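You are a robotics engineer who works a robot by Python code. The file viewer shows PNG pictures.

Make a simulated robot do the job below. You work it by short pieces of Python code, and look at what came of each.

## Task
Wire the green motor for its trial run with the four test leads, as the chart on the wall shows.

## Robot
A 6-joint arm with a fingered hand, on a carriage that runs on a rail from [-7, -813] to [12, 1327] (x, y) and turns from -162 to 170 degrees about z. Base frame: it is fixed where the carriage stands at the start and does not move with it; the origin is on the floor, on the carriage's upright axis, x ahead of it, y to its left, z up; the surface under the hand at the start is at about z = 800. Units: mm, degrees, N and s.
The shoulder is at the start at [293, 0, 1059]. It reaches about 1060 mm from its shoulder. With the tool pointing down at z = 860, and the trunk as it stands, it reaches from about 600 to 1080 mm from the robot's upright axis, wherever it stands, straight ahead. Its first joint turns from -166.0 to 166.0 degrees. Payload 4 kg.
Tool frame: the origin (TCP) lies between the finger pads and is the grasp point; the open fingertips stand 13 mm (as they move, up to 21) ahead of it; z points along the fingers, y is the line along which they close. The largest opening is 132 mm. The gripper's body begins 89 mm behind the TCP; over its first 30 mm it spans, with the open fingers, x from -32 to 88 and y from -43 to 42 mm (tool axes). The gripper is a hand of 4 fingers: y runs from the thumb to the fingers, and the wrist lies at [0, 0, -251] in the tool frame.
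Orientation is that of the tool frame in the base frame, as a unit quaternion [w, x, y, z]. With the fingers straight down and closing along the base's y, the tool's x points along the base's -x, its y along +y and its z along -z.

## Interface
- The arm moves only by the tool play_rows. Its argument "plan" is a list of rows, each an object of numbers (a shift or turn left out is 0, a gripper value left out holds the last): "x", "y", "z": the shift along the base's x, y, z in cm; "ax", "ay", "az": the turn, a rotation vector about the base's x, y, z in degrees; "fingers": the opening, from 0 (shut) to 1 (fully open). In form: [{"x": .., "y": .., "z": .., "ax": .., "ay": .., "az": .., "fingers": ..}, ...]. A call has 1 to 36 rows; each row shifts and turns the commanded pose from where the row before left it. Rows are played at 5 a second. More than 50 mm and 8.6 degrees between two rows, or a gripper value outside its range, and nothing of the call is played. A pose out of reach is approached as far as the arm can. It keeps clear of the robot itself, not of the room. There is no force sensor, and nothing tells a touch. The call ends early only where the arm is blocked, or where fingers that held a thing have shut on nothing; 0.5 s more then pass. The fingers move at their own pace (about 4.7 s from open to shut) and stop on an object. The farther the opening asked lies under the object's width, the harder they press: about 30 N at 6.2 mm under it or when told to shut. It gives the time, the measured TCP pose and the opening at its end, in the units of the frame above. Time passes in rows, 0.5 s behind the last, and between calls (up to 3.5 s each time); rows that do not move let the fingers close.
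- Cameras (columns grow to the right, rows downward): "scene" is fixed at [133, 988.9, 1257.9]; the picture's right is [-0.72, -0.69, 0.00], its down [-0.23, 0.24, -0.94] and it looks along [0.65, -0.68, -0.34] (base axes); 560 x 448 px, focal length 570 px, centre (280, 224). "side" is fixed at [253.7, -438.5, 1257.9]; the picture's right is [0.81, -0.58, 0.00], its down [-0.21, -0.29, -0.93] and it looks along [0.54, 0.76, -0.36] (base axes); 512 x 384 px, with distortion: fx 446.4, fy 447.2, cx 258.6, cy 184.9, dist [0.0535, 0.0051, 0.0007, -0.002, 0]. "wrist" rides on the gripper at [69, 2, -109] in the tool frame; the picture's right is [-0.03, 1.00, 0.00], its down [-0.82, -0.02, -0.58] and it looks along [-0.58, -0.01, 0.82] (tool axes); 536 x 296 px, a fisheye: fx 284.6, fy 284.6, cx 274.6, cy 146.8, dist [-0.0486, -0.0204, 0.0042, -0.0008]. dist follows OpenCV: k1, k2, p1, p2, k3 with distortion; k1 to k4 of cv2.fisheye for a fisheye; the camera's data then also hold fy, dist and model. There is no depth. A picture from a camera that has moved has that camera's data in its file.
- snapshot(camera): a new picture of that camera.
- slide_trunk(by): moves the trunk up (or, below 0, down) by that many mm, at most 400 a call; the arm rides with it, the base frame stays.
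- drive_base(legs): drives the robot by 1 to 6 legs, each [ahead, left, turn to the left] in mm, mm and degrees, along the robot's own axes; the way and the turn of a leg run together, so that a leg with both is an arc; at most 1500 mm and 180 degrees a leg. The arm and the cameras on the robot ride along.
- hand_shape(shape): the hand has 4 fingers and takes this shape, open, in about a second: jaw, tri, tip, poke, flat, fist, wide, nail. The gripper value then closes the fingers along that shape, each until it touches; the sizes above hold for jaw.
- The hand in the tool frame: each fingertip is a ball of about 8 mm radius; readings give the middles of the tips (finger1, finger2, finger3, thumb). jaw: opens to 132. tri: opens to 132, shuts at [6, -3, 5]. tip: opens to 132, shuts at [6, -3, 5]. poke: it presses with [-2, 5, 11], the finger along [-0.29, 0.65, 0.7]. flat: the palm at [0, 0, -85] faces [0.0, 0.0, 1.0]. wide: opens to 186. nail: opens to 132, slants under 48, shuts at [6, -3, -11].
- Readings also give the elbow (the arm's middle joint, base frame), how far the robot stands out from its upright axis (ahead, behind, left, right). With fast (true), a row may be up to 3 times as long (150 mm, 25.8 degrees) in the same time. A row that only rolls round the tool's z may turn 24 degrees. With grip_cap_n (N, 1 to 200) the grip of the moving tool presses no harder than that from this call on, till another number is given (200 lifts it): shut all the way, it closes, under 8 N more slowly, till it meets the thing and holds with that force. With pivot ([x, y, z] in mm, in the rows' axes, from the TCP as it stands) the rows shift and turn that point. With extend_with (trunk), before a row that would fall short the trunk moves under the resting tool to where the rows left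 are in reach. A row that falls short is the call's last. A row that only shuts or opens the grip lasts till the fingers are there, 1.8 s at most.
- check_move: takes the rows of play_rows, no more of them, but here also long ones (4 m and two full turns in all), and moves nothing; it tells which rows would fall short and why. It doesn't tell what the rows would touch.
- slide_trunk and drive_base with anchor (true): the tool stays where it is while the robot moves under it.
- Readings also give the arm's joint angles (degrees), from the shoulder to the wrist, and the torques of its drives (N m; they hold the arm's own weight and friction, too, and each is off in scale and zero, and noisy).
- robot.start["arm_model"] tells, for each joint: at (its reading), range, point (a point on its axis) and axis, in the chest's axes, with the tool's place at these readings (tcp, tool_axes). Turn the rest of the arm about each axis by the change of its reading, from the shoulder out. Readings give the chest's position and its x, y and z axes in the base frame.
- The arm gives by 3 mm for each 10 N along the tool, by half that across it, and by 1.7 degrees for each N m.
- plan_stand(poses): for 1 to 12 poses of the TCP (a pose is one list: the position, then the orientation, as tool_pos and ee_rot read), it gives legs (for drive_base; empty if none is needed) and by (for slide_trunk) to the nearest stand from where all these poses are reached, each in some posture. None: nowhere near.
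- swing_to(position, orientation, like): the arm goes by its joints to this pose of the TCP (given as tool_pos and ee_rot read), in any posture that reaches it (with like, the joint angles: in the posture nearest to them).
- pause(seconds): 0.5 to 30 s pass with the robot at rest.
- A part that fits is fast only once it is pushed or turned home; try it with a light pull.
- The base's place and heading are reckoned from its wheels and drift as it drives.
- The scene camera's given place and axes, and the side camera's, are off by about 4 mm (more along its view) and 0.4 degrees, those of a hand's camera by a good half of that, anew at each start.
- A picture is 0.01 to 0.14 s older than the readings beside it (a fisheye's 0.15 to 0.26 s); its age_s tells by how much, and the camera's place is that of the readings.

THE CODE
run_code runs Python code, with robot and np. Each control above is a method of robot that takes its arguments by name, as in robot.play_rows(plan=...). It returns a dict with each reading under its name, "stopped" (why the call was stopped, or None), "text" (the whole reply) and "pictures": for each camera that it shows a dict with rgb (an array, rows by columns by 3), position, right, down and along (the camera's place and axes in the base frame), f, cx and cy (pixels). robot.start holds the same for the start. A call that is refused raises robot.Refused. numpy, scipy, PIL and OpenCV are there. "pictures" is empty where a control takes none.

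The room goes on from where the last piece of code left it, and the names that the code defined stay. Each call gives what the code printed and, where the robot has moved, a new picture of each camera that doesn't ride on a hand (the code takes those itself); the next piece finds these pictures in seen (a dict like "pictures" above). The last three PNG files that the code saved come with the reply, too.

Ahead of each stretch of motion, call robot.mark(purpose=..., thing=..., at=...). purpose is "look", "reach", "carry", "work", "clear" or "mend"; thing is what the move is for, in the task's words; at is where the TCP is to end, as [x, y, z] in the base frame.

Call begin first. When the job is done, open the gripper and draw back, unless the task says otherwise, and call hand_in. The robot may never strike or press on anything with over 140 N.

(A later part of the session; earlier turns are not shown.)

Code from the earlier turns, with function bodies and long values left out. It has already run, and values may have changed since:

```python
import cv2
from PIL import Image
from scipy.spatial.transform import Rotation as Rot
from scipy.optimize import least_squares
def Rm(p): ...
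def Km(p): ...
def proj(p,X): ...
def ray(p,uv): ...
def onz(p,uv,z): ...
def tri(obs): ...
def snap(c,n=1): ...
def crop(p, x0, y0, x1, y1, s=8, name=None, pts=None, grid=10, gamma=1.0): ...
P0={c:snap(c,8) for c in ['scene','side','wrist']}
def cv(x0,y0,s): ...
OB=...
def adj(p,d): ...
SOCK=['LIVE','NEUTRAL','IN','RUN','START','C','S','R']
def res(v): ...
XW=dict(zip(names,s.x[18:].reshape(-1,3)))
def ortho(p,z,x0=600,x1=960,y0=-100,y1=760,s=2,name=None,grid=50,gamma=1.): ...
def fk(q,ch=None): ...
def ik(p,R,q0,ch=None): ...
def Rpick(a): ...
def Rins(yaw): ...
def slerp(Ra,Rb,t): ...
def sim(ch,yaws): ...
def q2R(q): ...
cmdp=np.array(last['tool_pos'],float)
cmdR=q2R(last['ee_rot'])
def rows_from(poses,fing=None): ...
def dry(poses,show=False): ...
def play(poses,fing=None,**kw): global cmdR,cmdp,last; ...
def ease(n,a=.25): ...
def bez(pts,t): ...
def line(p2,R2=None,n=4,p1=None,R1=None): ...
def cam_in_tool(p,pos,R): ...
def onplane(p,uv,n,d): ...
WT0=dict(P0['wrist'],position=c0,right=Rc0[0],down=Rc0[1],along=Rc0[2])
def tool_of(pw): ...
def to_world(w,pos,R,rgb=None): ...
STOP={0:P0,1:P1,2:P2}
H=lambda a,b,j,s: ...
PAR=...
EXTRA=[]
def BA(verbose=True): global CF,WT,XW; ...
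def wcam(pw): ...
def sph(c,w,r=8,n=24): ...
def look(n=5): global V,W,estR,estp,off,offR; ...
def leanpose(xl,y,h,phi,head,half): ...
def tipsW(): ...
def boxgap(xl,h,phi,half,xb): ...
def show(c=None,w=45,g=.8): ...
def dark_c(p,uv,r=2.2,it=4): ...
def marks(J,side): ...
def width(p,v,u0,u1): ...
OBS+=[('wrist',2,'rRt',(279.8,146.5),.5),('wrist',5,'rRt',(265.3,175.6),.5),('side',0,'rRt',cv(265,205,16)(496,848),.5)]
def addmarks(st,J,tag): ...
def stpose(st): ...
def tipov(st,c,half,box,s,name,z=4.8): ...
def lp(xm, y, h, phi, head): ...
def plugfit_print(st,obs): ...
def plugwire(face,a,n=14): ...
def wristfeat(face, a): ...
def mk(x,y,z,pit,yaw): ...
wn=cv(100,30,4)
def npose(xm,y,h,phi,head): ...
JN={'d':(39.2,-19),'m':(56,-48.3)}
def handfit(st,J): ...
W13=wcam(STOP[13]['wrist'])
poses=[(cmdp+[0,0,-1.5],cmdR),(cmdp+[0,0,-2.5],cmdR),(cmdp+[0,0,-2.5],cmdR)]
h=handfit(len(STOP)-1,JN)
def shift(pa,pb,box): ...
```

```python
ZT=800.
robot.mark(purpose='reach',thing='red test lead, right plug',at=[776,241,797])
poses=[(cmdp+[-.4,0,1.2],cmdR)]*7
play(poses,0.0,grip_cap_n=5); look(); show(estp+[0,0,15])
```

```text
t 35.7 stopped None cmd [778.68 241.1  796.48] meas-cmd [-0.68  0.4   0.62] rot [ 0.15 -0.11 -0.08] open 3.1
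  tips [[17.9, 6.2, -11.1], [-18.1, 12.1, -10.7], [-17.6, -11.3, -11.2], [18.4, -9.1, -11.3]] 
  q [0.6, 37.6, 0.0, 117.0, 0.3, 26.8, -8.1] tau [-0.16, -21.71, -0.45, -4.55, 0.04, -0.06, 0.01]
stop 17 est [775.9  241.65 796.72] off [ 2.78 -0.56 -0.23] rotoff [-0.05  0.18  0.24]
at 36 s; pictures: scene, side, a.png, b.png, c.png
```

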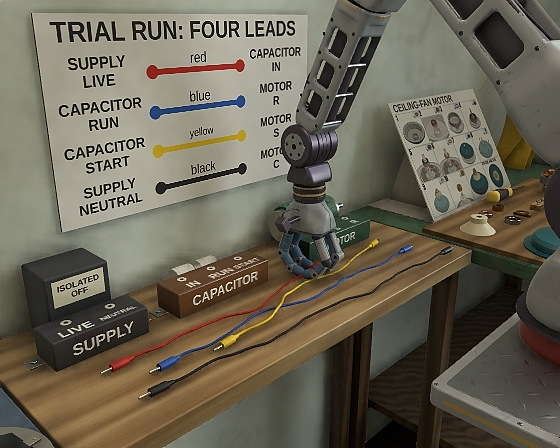

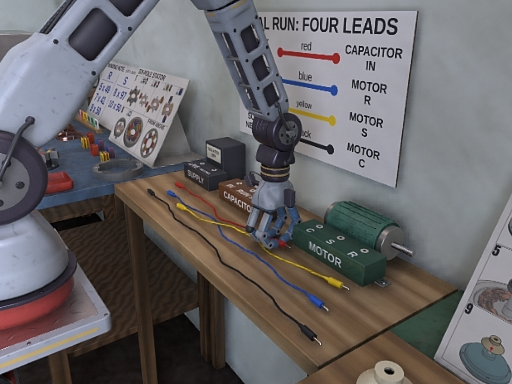

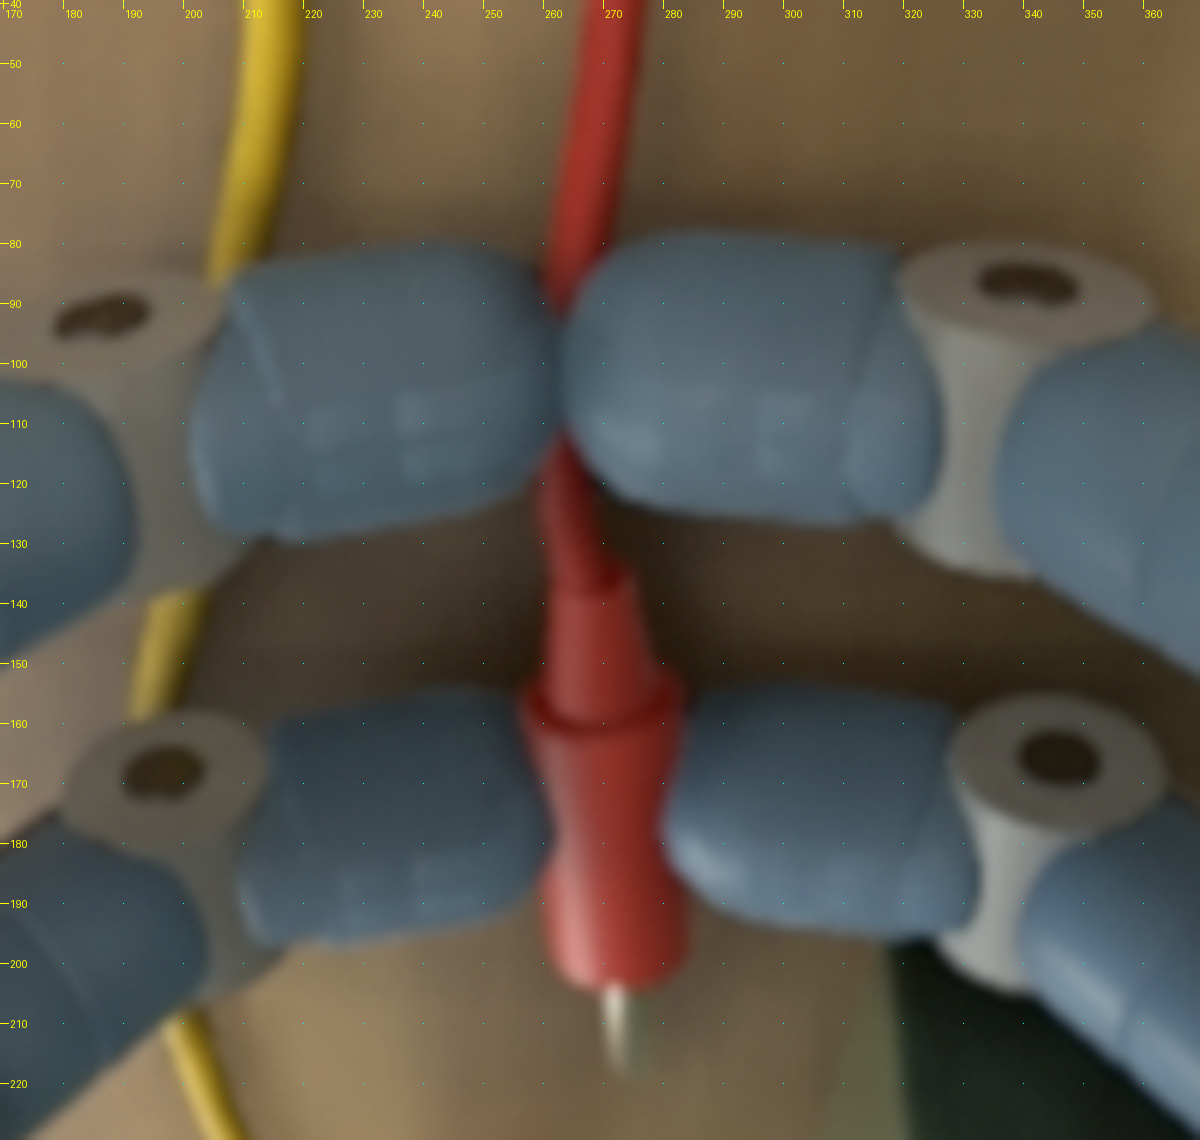

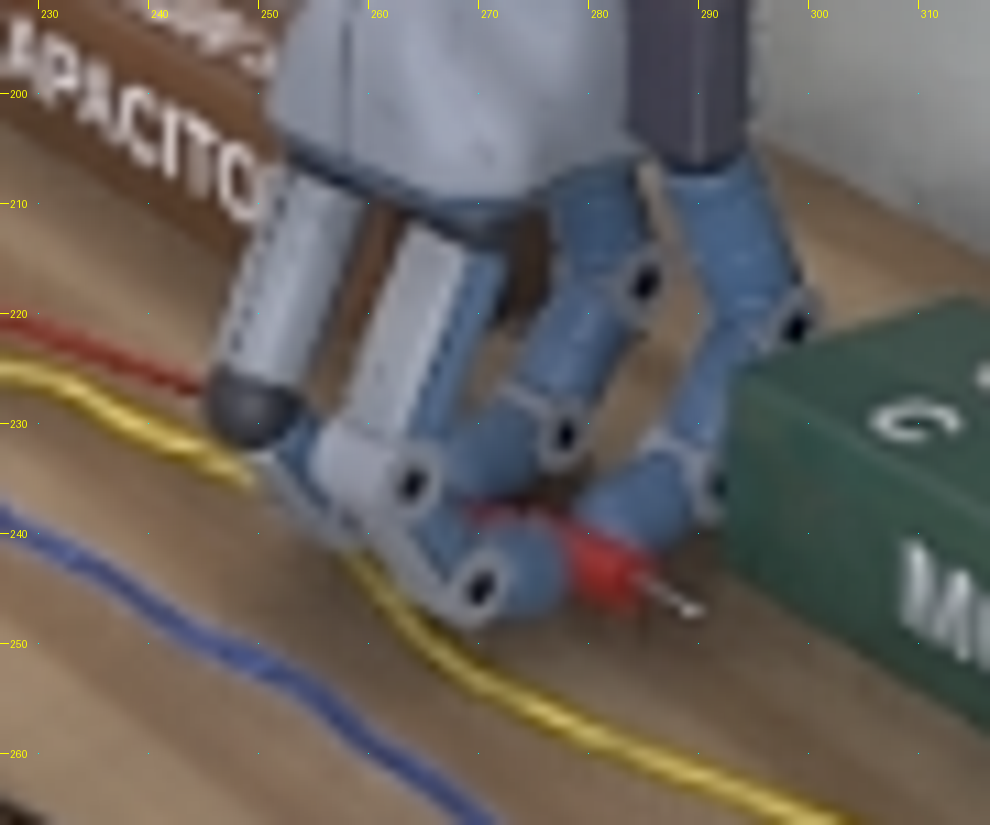

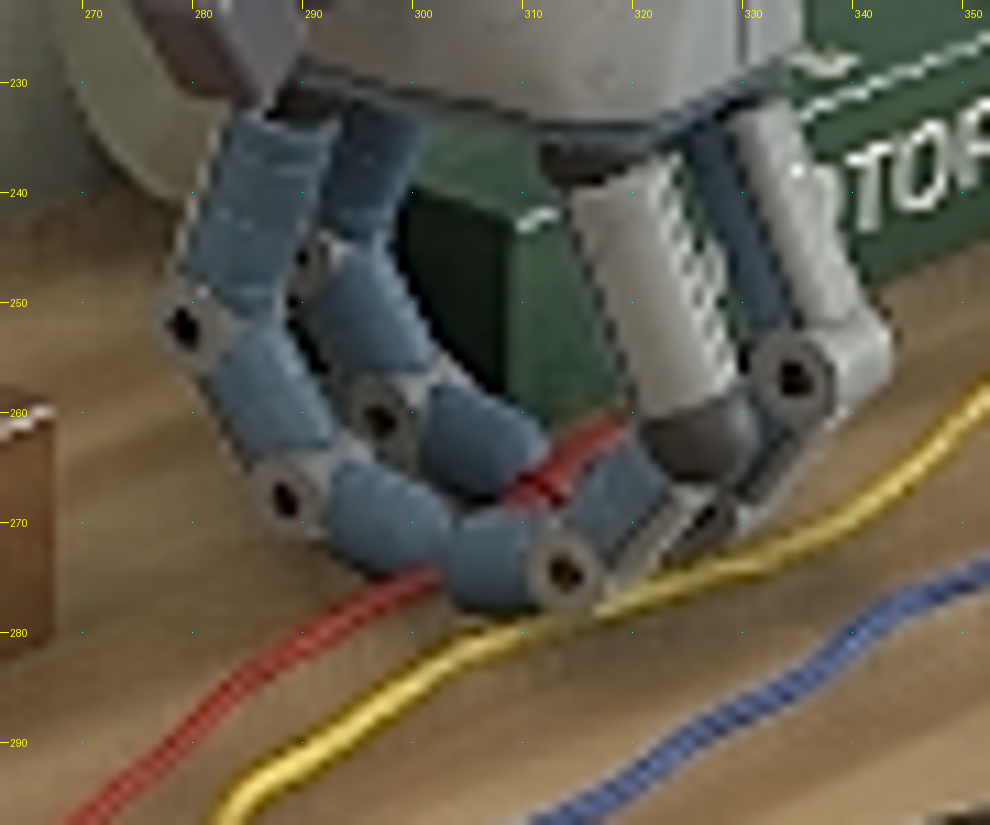

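```python
robot.mark(purpose='carry',thing='red test lead, right plug',at=[776,241,827])
poses=[(cmdp+[0,0,z],cmdR) for z in (6,14,22,30)]; poses+=[poses[-1]]*2
play(poses); look(); show(estp+[0,0,15])
print(shift(STOP[17]['wrist'],V['wrist'],(252,135,290,205)))
```

```text
t 37.4 stopped None cmd [778.68 241.1  826.48] meas-cmd [-3.28 -1.7  -0.18] rot [-0.01 -0.12 -0.08] open 3.1
  tips [[17.9, 6.2, -11.1], [-18.1, 12.1, -10.7], [-17.6, -11.3, -11.2], [18.4, -9.1, -11.3]] 
  q [0.7, 34.0, 0.0, 117.3, 0.1, 30.1, -8.0] tau [-0.23, -22.1, -0.52, -5.53, 0.04, 0.21, 0.0]
stop 18 est [775.21 239.68 825.  ] off [3.47 1.41 1.48] rotoff [-0.07  0.24  0.25]
(array([0.26, 1.81]), 0.728)
at 37 s; pictures: scene, side, a.png, b.png, c.png
```

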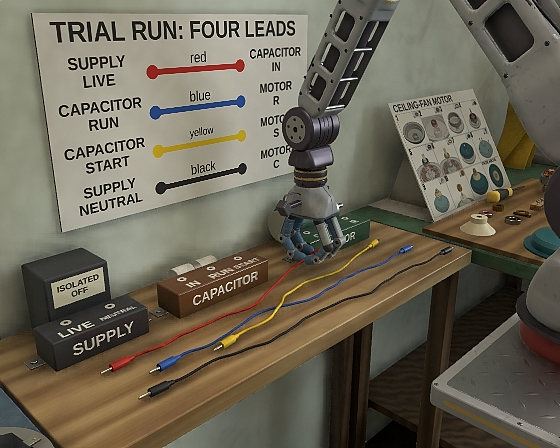

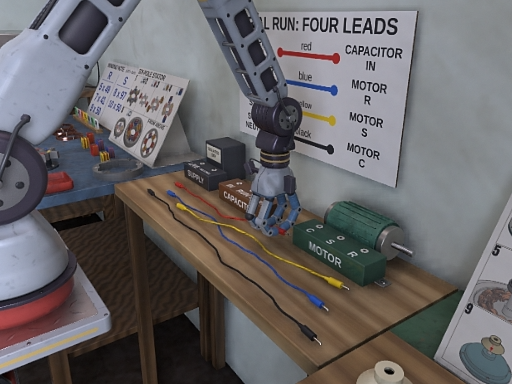

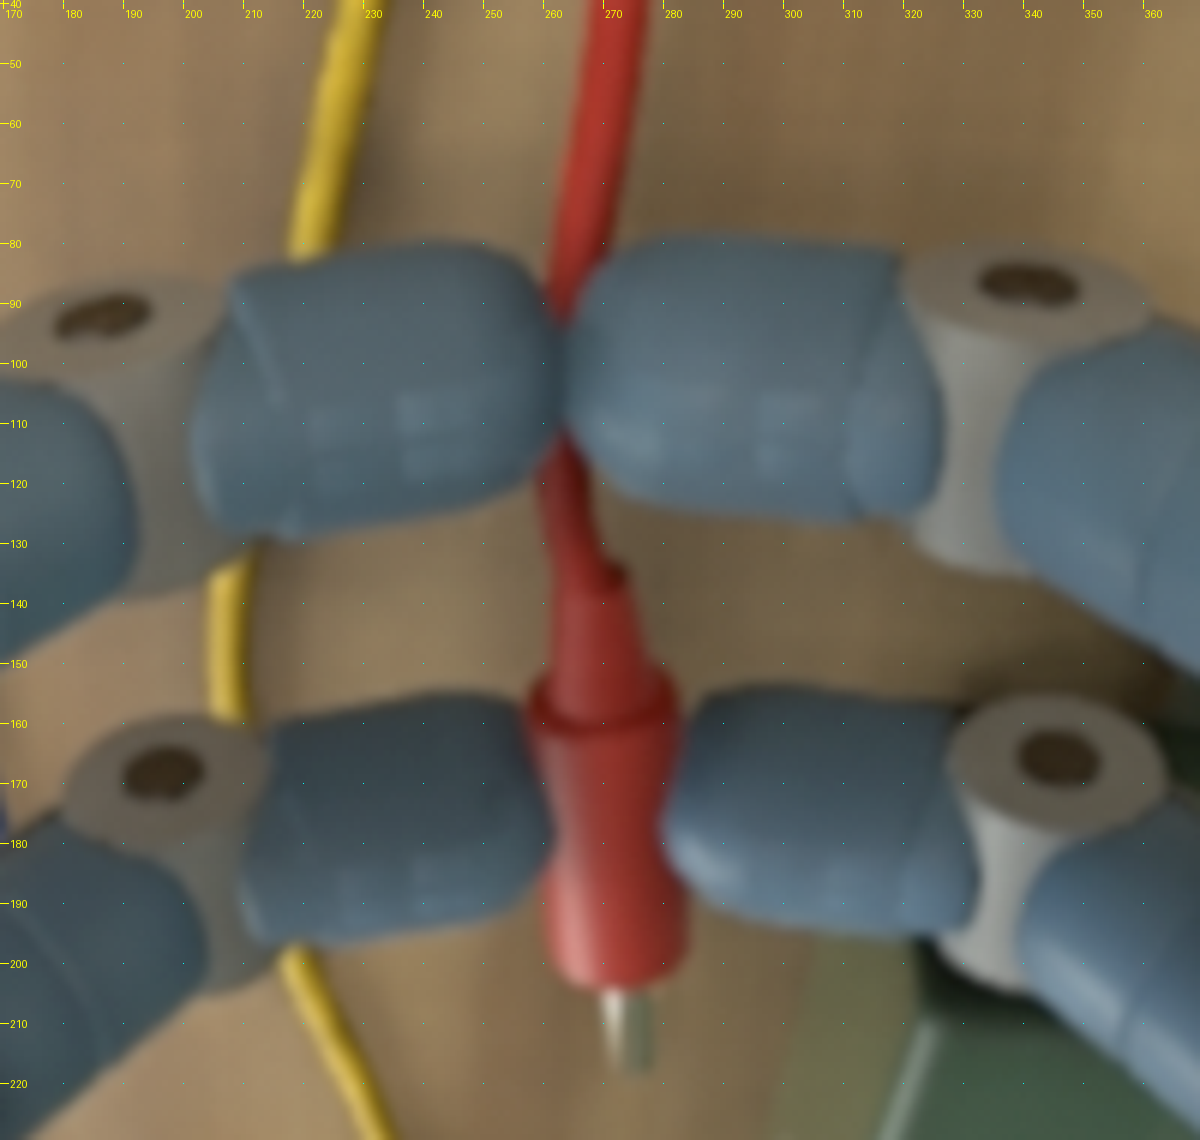

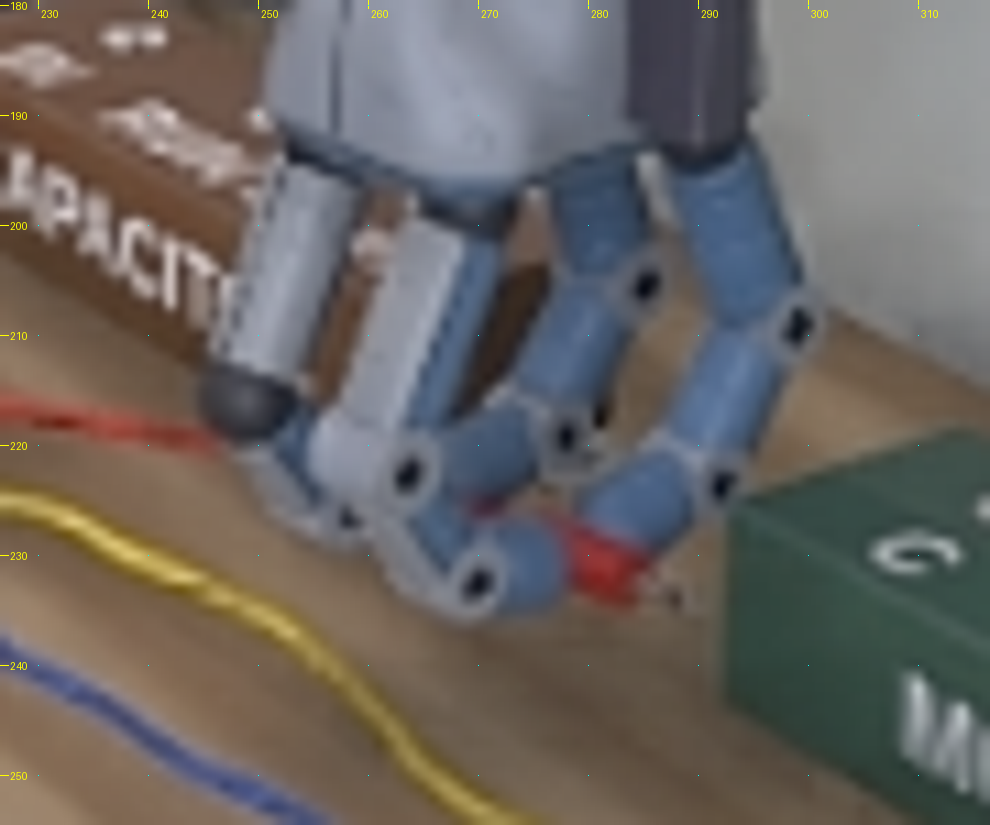

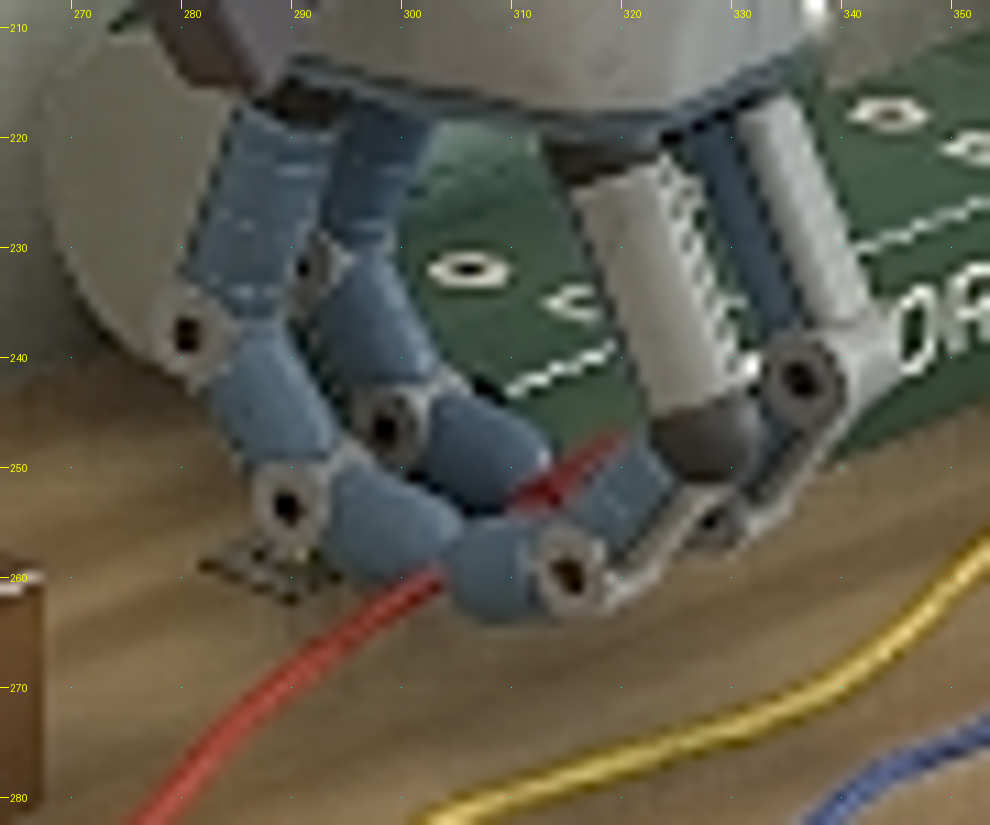

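```python
import inspect
def BA(verbose=True,nfev=15):
    global CF,WT,XW
    for c,st,k,uv,sg in OBS:
        PAR.setdefault(('st',st),np.zeros(6))
        if isinstance(k,str) and k not in PAR: PAR[k]=XW[k].copy() if k in XW else onz(STOP[st][c],uv,820)
    PAR.setdefault('wf',np.zeros(1))
    keys=list(PAR); idx=np.cumsum([0]+[len(PAR[k]) for k in keys])
    un=lambda v:{k:v[idx[i]:idx[i+1]] for i,k in enumerate(keys)}
    base={k[1]:tool_of(STOP[k[1]]['wrist']) for k in keys if k[0]=='st'}
    groups={}
    for o in OBS: groups.setdefault((o[0],o[1]),[]).append(o)
    def wm(P):
        w=adj(WT0,P['mount']); w['f']=w['fy']=284.6+P['wf'][0]; return w
    def res(v,rep=False):
        P=un(v); C={c:adj(P0[c],P[c]) for c in ('scene','side')}; w=wm(P); r=[]
        T={s:(b[0]+P[('st',s)][:3],Rot.from_rotvec(np.radians(P[('st',s)][3:])).as_matrix()@b[1]) for s,b in base.items()}
        for (c,st),os_ in groups.items():
            cam=to_world(w,*T[st]) if c=='wrist' else C[c]; Xs=[]
            for _,_,k,uv,sg in os_:
                if isinstance(k,str): Xs.append(P[k])
                else:
                    _,a,b,j,s=k; Xs.append(T[st][0]+T[st][1]@np.array([18*a+s*P['hw'][int(j[0]=='m')],b*P[j][0],P[j][1]]))
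            E=proj(cam,Xs)-np.array([o[3] for o in os_]); r+=list((E/np.array([o[4] for o in os_])[:,None]).ravel())
            if rep:
                for o,e in zip(os_,E):
                    if np.abs(e).max()>2.2*o[4]: print('  big',o[:3],e)
        for c in ('scene','side'): r+=list(P[c]/[4,4,4,.4,.4,.4])
        r+=list(P['mount']/[2.5,2.5,2.5,.25,.25,.25])+[P['wf'][0]/1.5]
        for s in base: r+=list(P[('st',s)]/([3,3,.7,.06,.06,.3] if s==0 else [.7,.7,.7,.06,.06,.06]))
        zs=np.array([P[k][2] for k in SOCK]); r+=list((zs-zs.mean())/.1)
        for o,ty,tz in (('22',18.9,4.8),('14',15,4.8),('N',19.1,-11)): r.append((np.hypot(P['d'+o][0]-ty,P['d'+o][1]-tz)-np.hypot(P['d132'][0]-73.9,P['d132'][1]-4.8))/.3)
        for f in EXTRA: r+=list(f(P,T))
        return np.array(r)
    s=least_squares(res,np.concatenate([PAR[k] for k in keys]),x_scale='jac',max_nfev=nfev); PAR.update(un(s.x)); res(s.x,verbose)
    CF={c:adj(P0[c],PAR[c]) for c in ('scene','side')}; WT=wm(PAR); XW={k:v for k,v in PAR.items() if isinstance(k,str) and len(v)==3}
    print('cost',s.cost,len(s.fun)-len(s.x))
for st in (13,16): addmarks(st,JN,'N')
for st in (13,):
    OBS+=[('wrist',st,H(a,b,'dN',1),wn(*XY),1) for a,b,XY in [(1,1,(1101,241)),(-1,1,(1043,550)),(-1,-1,(328,561))]]
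u,v=proj(CF['side'],tool_of(STOP[13]['wrist'])[0]+[0,0,15])[0].astype(int)
OBS+=[('wrist',13,'rRt2',wn(703,615),.7),('wrist',16,'rRt2',cv(170,40,5)(512,884),.7),('side',13,'rRt2',cv(u-45,v-45,11)(690,746),.5)]
EXTRA=[lambda P,T:[(T[16][0][2]+11-8.2-800-P['ZT'][0])/.5]+[(P[k][2]-805.6-P['ZT'][0])/.5 for k in ('redLface','blueLface','yelLface','blkLface')]+[(P[k][2]-805.6-P['ZT'][0])/1. for k in ('rRt','rRt2')]+[(P[k][2]-800.5-P['ZT'][0])/1. for k in ('capFLb','capFRb','motFLb','motFRb','supFRb','supFLb','motBLb')]]
PAR['ZT']=np.zeros(1)
BA()
for k in PAR:
    if not isinstance(k,str) or len(PAR[k])!=3 or k in SOCK+['t1','t2','scr','rRt','rRt2','motBLt','capFRt','capFLt'] or k.endswith('b') or 'face' in k: print(k,PAR[k])
print(WT['position'])
print(onz(CF['scene'],(0,380),800),onz(CF['scene'],(63,447),800),onz(CF['scene'],(111,368),805.6),onz(CF['scene'],(101,372),805.6))
```

```text
big ('scene', 13, ('H', -1, 1, 'mN', 1)) [-0.63 -0.3 ]
  big ('scene', 16, ('H', -1, 1, 'mN', 1)) [-0.58 -0.2 ]
cost 57.1744593692615 228
scene [-0.63 -5.39 -4.38  0.19  0.25  0.12]
side [ 0.26  3.23  0.13 -0.08 -0.02  0.01]
mount [-2.7   1.04 -0.22 -0.11 -0.04 -0.21]
hw [8.49 9.22]
d132 [ 69.52 -15.81]
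m132 [ 58.27 -47.28]
d22 [34.48 -9.46]
m22 [ 45.82 -41.2 ]
('st', 0) [ 0.45 -1.01 -0.72 -0.01 -0.01 -0.1 ]
LIVE [850.01 682.22 844.91]
NEUTRAL [849.19 612.69 844.88]
IN [847.88 480.39 844.92]
RUN [847.24 418.64 844.89]
START [846.63 357.04 844.89]
C [845.06 172.   844.92]
S [844.54 110.54 844.9 ]
R [844.38  48.71 844.88]
redLface [756.62 635.04 806.17]
blueLface [711.13 623.1  806.16]
yelLface [693.03 527.63 806.18]
blkLface [673.4  663.02 806.19]
capFLb [807.65 517.56 801.24]
capFRb [806.57 320.51 800.88]
capFRt [806.5  321.81 842.79]
capFLt [807.66 516.48 842.63]
motFLb [804.49 207.47 801.26]
motFRb [803.92  11.99 801.26]
supFRb [809.14 574.48 800.62]
supFLb [809.9  721.07 801.03]
('st', 1) [ 0.22  0.39 -0.28 -0.    0.    0.02]
('st', 2) [ 0.59  0.37 -0.46  0.   -0.    0.01]
motBLt [865.28 208.44 842.08]
motBLb [863.7  209.22 801.22]
d132t [ 70.38 -15.76]
d132f [ 69.09 -15.78]
m132f [ 57.22 -47.65]
d22t [ 28.74 -13.78]
d22f [34.72 -9.66]
m22f [ 45.69 -41.38]
d14 [30.95 -8.91]
m14 [ 43.07 -40.43]
t1 [833.26 231.77 801.9 ]
t2 [857.85 231.27 801.29]
scr [846.23 221.49 803.45]
('st', 6) [ 0.08 -0.28  0.84  0.   -0.02 -0.04]
('st', 5) [-0.24 -0.57 -0.19  0.01  0.04  0.03]
rRt [765.98 152.24 806.21]
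dN [ 39.5  -16.97]
mN [ 55.97 -46.25]
ZT [0.5]
('st', 13) [-0.65 -0.41 -0.17 -0.    0.01 -0.01]
('st', 16) [-0.01  0.63  1.11  0.01 -0.   -0.01]
rRt2 [782.61 191.85 806.05]
wf [0.27]
[  67.3     3.34 -109.52]
[845.77 781.72 800.  ] [666.09 782.28 800.  ] [756.97 668.45 805.6 ] [758.27 682.66 805.6 ]
at 37 s; pictures: none, as the robot has not moved
```

```python
ZT=800.3; JN={'d':PAR['dN'],'m':PAR['mN']}
for c in ('scene','side'): CF[c]['rgb']=V[c]['rgb']
BOX={'table':([607,-85,700],[950,782,ZT]),'sup':([809,574,800],[871,722,842.6]),'tower':([871,597,800],[948,695,908]),'cap':([806.5,319,800],[869,518,842.6]),'cans':([869,365,800],[910,470,845]),'mot':([804,11,800],[866,209,842.6]),'cyl':([864,30,800],[940,190,872]),'wall':([942,-300,700],[1000,1000,1500])}
def handsph(shape,half,plug=True):
    S=[]
    tz,d,m=((-11,(half+20.4,-17),(56+(half-19)*.35,-46.3)) if shape=='nail' else (4.8,(half+15.8,-9.3),(45.8+(half-19)*.6,-41)))
    for a in (1,-1):
        for b in (1,-1):
            ch=[(half,tz),d,m,(33,-85)]
            for (p,q),r in zip(zip(ch[:-1],ch[1:]),(8.2,9,10)):
                for t in np.linspace(0,1,5): S.append([18*a,b*(p[0]+(q[0]-p[0])*t),p[1]+(q[1]-p[1])*t,r])
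            S.append([19*a,30*b,-98,14]);S.append([12*a,15*b,-130,20])
    for z in (-109,-128):
        for y in (-6,6): S.append([-42,y,z,7])
    S+=[[74,0,-120,20],[0,0,-165,33],[0,0,-205,44],[0,0,-251,58]]
    if plug: S+=[[-48,0,tz+2.3,2],[-40,0,tz+2.3,2],[-28,0,tz+2.3,6]]
    return np.array(S)
def clear(poses,shape='nail',half=12,plug=True,skip=()):
    S=handsph(shape,half,plug); out=[]
    for p,R in poses:
        X=p+S[:,:3]@R.T; best=(1e9,)
        for k,(lo,hi) in BOX.items():
            if k in skip: continue
            d=np.linalg.norm(np.maximum(np.maximum(np.array(lo)-X,X-np.array(hi)),0),axis=1)-S[:,3]; i=d.argmin()
            if d[i]<best[0]: best=(round(float(d[i]),1),k,int(i))
        out.append(best)
    print('clear',' '.join(f'{b[0]}{b[1][:3]}{b[2]}' for b in out))
crop(V['wrist'],245,125,300,225,12,'a.png',gamma=.8,grid=5,pts=wristfeat(*mk(-18,0.3,-8.7,0,0)))
tip=onplane(WT,(274.3,217.5),[0,0,1],-8.7); rear=onplane(WT,(270,156),[0,0,1],-8.7); print(tip,rear)
Rt=Rins(38); tgt=XW['IN']+[0,0,14]-Rt@tip
poses=[(bez([estp,estp+[-5,20,70],tgt+[-40,-50,35],tgt],t),slerp(cmdR,Rt,t)) for t in ease(20)]
clear(poses); rows=dry(poses,True); print(robot.check_move(plan=rows)['text'])
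clear([(tgt-[0,0,30],Rt)],plug=False)
```

```text
[-51.     0.83  -8.7 ] [-9.04 -0.18 -8.7 ]
clear 8.1mot39 9.9mot37 15.8mot36 26.4mot36 31.5mot76 40.7mot76 53.9mot76 51.5cap34 46.7cap78 40.0cap76 39.1cap76 38.3cap76 37.3cap76 35.9cap76 33.5cap76 29.9cap76 25.6cap76 21.4cap76 18.4cap76 17.3cap76
rows 20 maxstep mm 21.1 deg 6.4 jstep [ 3.  4.  2. 12.  8.  9.] margin [151.  66.  11.   9.  21.  78.] end [-13.  52. 132. 155.  94. -92.]
[775. 240. 827.] [-0.02  0.01 -1.  ] [ 0.12 -0.99 -0.02] [  1.  34. 117.   2.  30. -10.]
[775. 243. 833.] [-0.    0.06 -1.  ] [ 0.1  -0.99 -0.06] [  2.  33. 118.   7.  29. -14.]
[775. 247. 841.] [ 0.03  0.12 -0.99] [ 0.06 -0.99 -0.12] [  4.  31. 119.  15.  29. -20.]
[776. 256. 852.] [ 0.07  0.2  -0.98] [ 0.03 -0.98 -0.2 ] [  5.  30. 121.  25.  29. -28.]
[777. 267. 863.] [ 0.12  0.28 -0.95] [-0.01 -0.96 -0.28] [  6.  29. 122.  37.  29. -37.]
[780. 281. 874.] [ 0.17  0.36 -0.92] [-0.05 -0.93 -0.37] [  7.  28. 124.  49.  30. -46.]
[784. 297. 883.] [ 0.23  0.43 -0.87] [-0.08 -0.89 -0.46] [  8.  27. 126.  61.  32. -54.]
[788. 314. 892.] [ 0.28  0.5  -0.82] [-0.1  -0.84 -0.54] [  8.  27. 128.  73.  34. -62.]
[792. 333. 900.] [ 0.34  0.55 -0.76] [-0.12 -0.78 -0.62] [  7.  27. 129.  84.  36. -69.]
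[798. 352. 907.] [ 0.4   0.6  -0.69] [-0.13 -0.71 -0.69] [  7.  27. 131.  94.  40. -76.]
[804. 371. 912.] [ 0.46  0.64 -0.62] [-0.14 -0.64 -0.76] [  5.  29. 133. 104.  44. -82.]
[810. 391. 917.] [ 0.51  0.67 -0.54] [-0.14 -0.56 -0.82] [  4.  30. 134. 114.  50. -86.]
[817. 410. 920.] [ 0.56  0.69 -0.46] [-0.13 -0.47 -0.87] [  2.  33. 135. 122.  56. -90.]
[824. 428. 921.] [ 0.62  0.69 -0.37] [-0.12 -0.39 -0.91] [ -1.  35. 136. 129.  62. -93.]
[831. 445. 921.] [ 0.66  0.69 -0.28] [-0.1  -0.3  -0.95] [ -4.  39. 136. 136.  70. -94.]
[838. 460. 920.] [ 0.71  0.68 -0.2 ] [-0.07 -0.2  -0.98] [ -7.  43. 136. 142.  77. -94.]
[845. 472. 917.] [ 0.74  0.66 -0.12] [-0.05 -0.12 -0.99] [ -9.  46. 135. 148.  84. -94.]
[850. 480. 913.] [ 0.77  0.64 -0.05] [-0.02 -0.06 -1.  ] [-11.  49. 133. 152.  89. -93.]
[853. 485. 911.] [ 0.78  0.62 -0.01] [-0.01 -0.01 -1.  ] [-13.  51. 133. 154.  93. -92.]
[854. 486. 910.] [0.79 0.62 0.  ] [ 0.  0. -1.] [-13.  52. 132. 155.  94. -92.]
every row is in reach
fingertips at the last pose, as now bent (base frame): [[847.0, 475.0, 927.0], [851.0, 470.0, 891.0], [837.0, 488.0, 891.0], [838.0, 486.0, 927.0]]
clear 7.4cap49
at 37 s; pictures: scene, side, a.png
```

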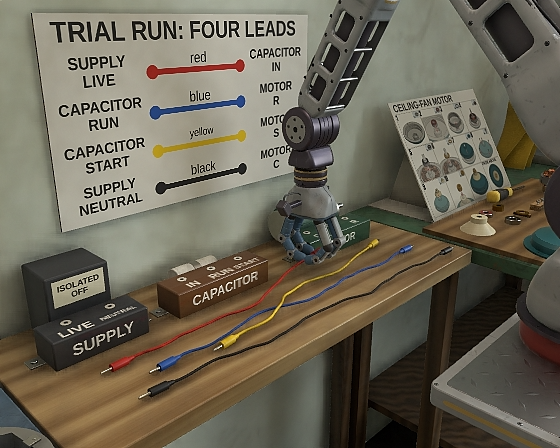

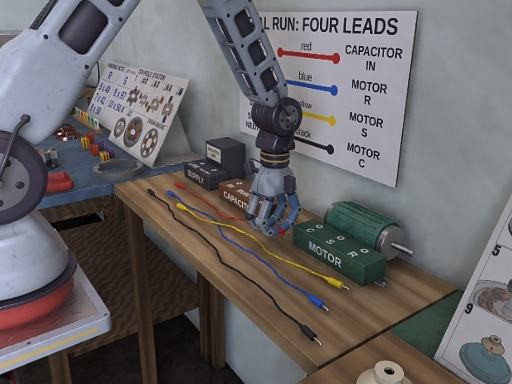

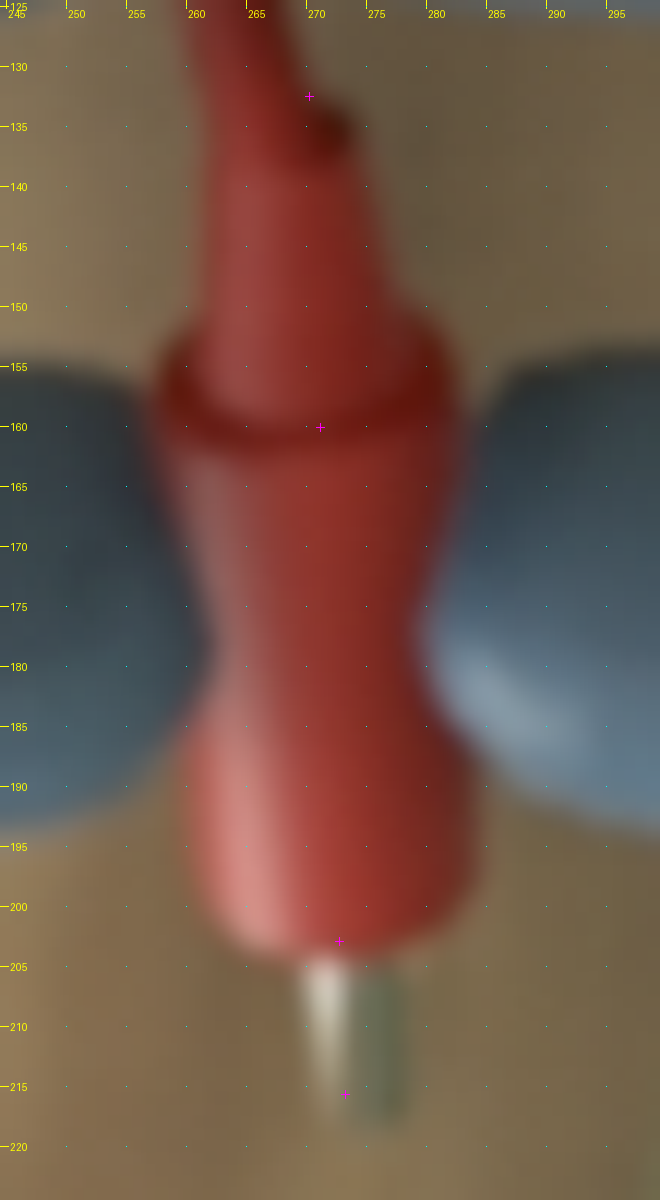

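```python
def align(R,a):   # turn R so that tool-frame direction a points straight down
    a=R@(a/np.linalg.norm(a)); w=np.cross(a,[0,0,-1]); return Rot.from_rotvec(w/np.linalg.norm(w)*np.arcsin(np.linalg.norm(w))).as_matrix()@R
ax=tip-rear
Rt=align(Rins(39),ax); OFF=np.array([2.5,-.5,0.2]); tgt=XW['IN']+[0,0,14]-Rt@tip+OFF
poses=[(bez([cmdp,cmdp+[-5,20,70],tgt+[-40,-50,35],tgt],t),slerp(cmdR,Rt,t)) for t in ease(20)]
robot.mark(purpose='carry',thing='red test lead to CAPACITOR IN',at=(tgt-[0,0,30]).round().tolist())
play(poses[:12]); look(3)
crop(V['wrist'],0,0,536,296,2,'a.png',grid=0)
```

```text
t 40.2 stopped None cmd [813.27 390.23 917.33] meas-cmd [-0.47 -1.93  2.67] rot [ 0.07  0.18 -0.11] open 3.1
  tips [[17.9, 6.2, -11.1], [-18.1, 12.1, -10.7], [-17.6, -11.3, -11.2], [18.4, -9.1, -11.3]] 
  q [4.2, 30.3, 0.0, 133.1, 110.8, 49.7, -83.3] tau [-0.32, -19.27, -0.45, -4.43, 0.34, 1.03, -0.11]
stop 19 est [810.35 388.74 917.87] off [ 2.93  1.49 -0.54] rotoff [-0.02 -0.27 -0.09]
at 41 s; pictures: scene, side, a.png
```

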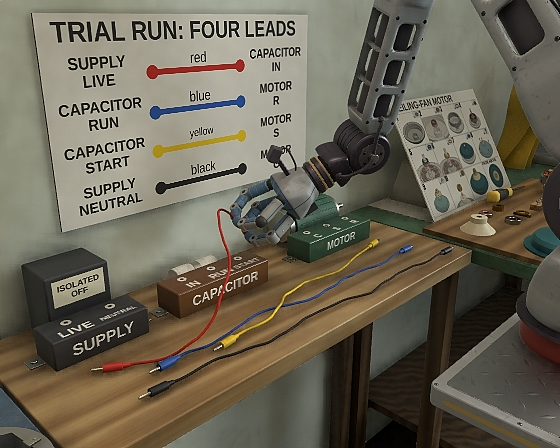

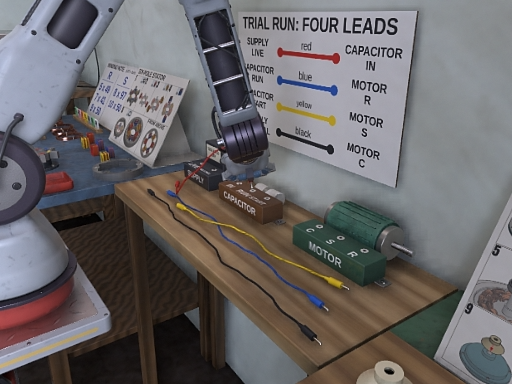

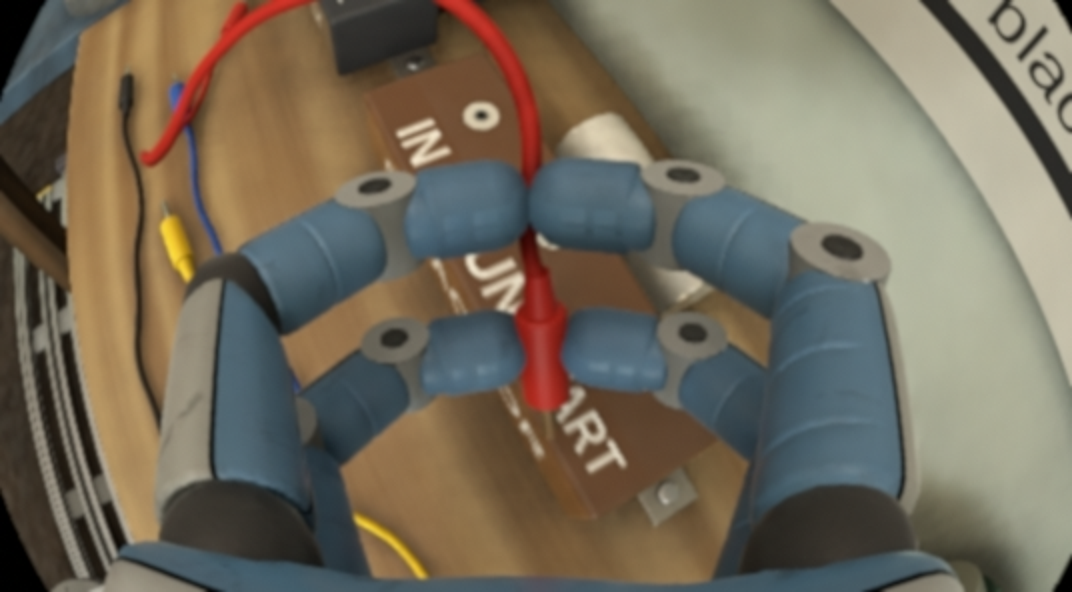

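```python
play(poses[12:]+[poses[-1]]*2); look(8)
def showins(so,tip,g=.8,w=24):
    X=XW[so]; T=estp+estR@tip
    crop(V['wrist'],225,140,325,260,9,'a.png',gamma=g,pts=proj(W,[X]))
    ims=[]
    for k in ('scene','side'):
        u,v=proj(CF[k],X+[0,0,15])[0].astype(int); ims.append(np.array(crop(V[k],u-w,v-w,u+w,v+w,int(384/w),None,gamma=g,pts=proj(CF[k],[X,T]),grid=5))); print(k,'origin',u-w,v-w)
    Image.fromarray(np.hstack(ims)).save('b.png'); print('tip-socket by readings',T-X)
showins('IN',tip)
```

```text
t 47.0 stopped None cmd [857.39 485.05 910.13] meas-cmd [-1.29 -2.15 -0.53] rot [-0.1   0.25  0.  ] open 2.8
  tips [[17.9, 6.2, -11.1], [-18.1, 12.1, -10.7], [-17.6, -11.3, -11.2], [18.4, -9.1, -11.3]] 
  q [-12.2, 51.9, 0.0, 131.9, 153.0, 93.2, -90.4] tau [-0.03, -23.98, -0.6, -1.92, 0.19, 1.16, -0.04]
stop 20 est [855.04 485.05 909.73] off [2.35 0.   0.4 ] rotoff [ 0.14 -0.12  0.04]
scene origin 156 246
side origin 214 153
tip-socket by readings [ 0.04 -0.62 13.83]
at 50 s; pictures: scene, side, a.png, b.png
```

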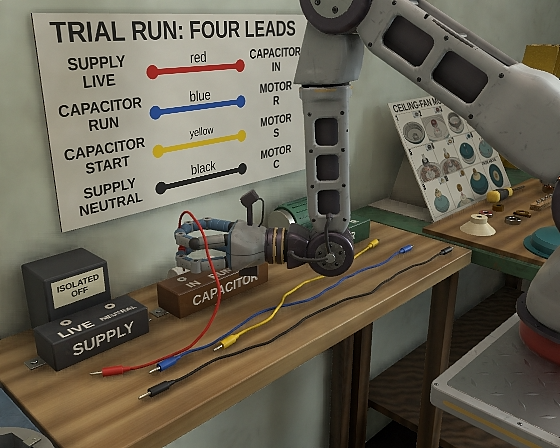

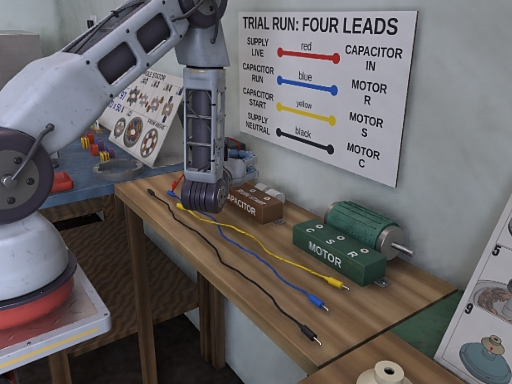

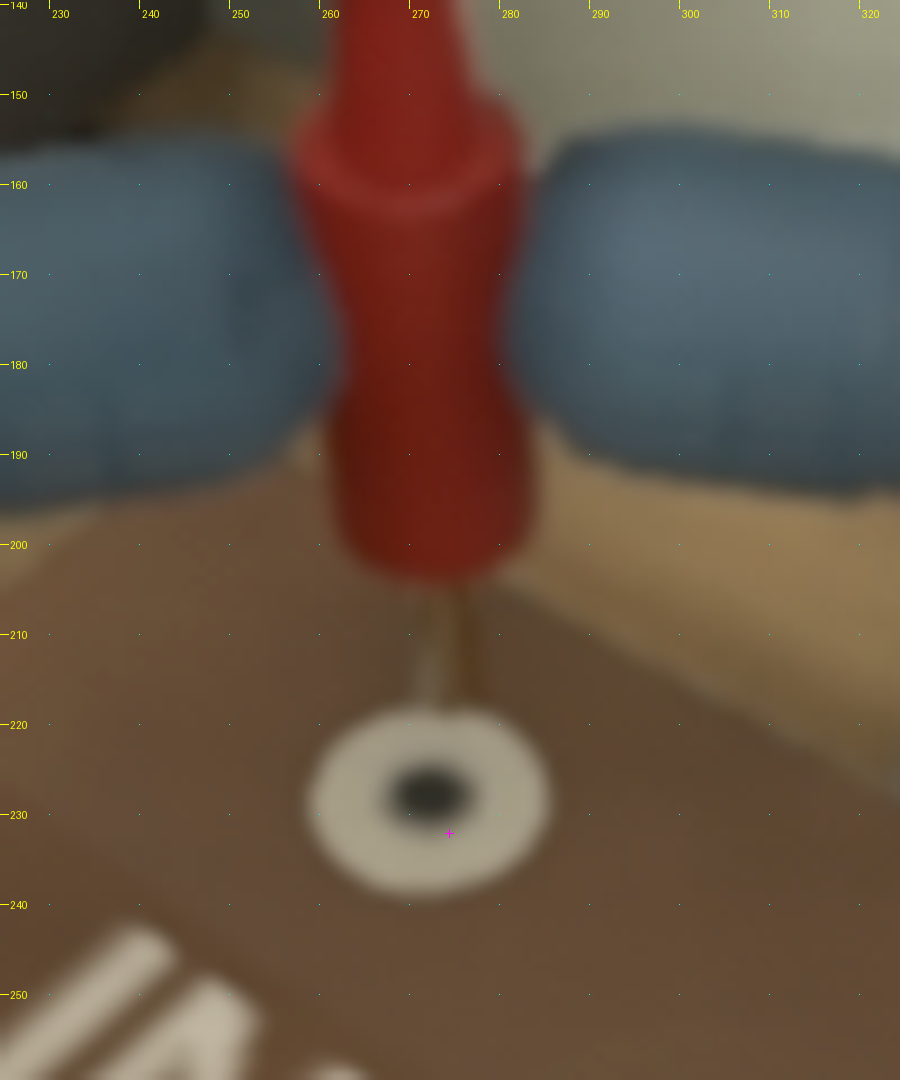

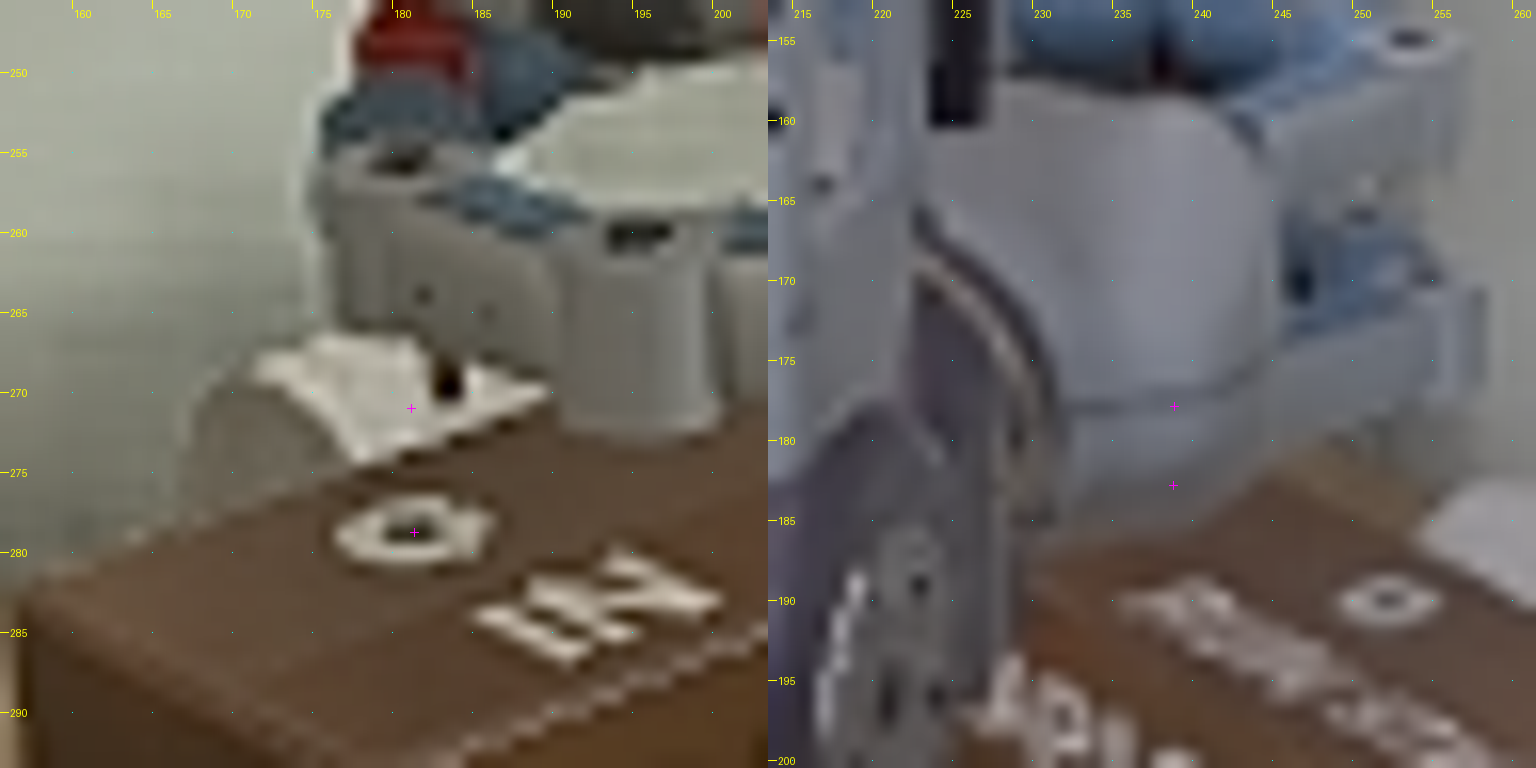

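```python
def rel(so,sw,tw,fix,tipz=None):
    # sw, tw: socket and pin tip in the wrist picture; fix: {camera: pin tip}
    X=XW[so]; d=ray(W,sw); L=(X[2]-W['position'][2])/d[2]; Wc=dict(W,position=X-d*L)
    print('hand shift against readings',Wc['position']-W['position'],'ring px',16*284.6/L)
    if tipz is not None:
        t=onplane(WT,tw,[0,0,1],tipz); T=Wc['position']+estR@(t-WT['position']); print(' wrist only',T-X,'tip in tool',t)
    if fix:
        T,e=tri([(Wc,np.array(tw))]*4+[(CF[c],np.array(uv)+proj(CF[c],X)[0]-OB[so][c]) for c,uv in fix.items()]); print(' both',T-X,'tip in tool',estR.T@(T-Wc['position'])+WT['position'],e[3:])
    return T-X
sw=dark_c(V['wrist'],(272,228),7);print(sw)
d=rel('IN',sw,(274.6,217.8),{'scene':(183.6,270.8)},-8.7)
poses=line(cmdp-[d[0],d[1],10.5],None,4); poses+=[poses[-1]]*2
play(poses); look(8); showins('IN',tip)
```

```text
[272.26 227.91]
hand shift against readings [-1.7  -3.06  0.  ] ring px 27.022816826808445
 wrist only [-1.57 -3.8  13.57] tip in tool [-51.26   0.99  -8.7 ]
 both [-1.71 -3.91 13.67] tip in tool [-51.16   0.99  -8.88] [array([-0. ,  0.1]), array([-0.1, -0.1])]
t 54.8 stopped None cmd [859.1  488.97 899.63] meas-cmd [-2.9  -0.47 -0.63] rot [-0.15  0.15  0.1 ] open 2.8
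  tips [[17.6, 4.8, -11.2], [-18.1, 12.1, -10.7], [-17.6, -11.3, -11.2], [18.4, -9.1, -11.3]] 
  q [-12.8, 53.7, 0.0, 130.8, 153.6, 93.8, -90.7] tau [-0.31, -24.7, -0.29, -1.63, 0.04, 1.16, -0.04]
stop 21 est [855.79 491.1  897.09] off [ 3.31 -2.13  2.54] rotoff [ 0.2  -0.24 -0.04]
scene origin 156 246
side origin 214 153
tip-socket by readings [0.69 5.37 1.21]
at 58 s; pictures: scene, side, a.png, b.png
```

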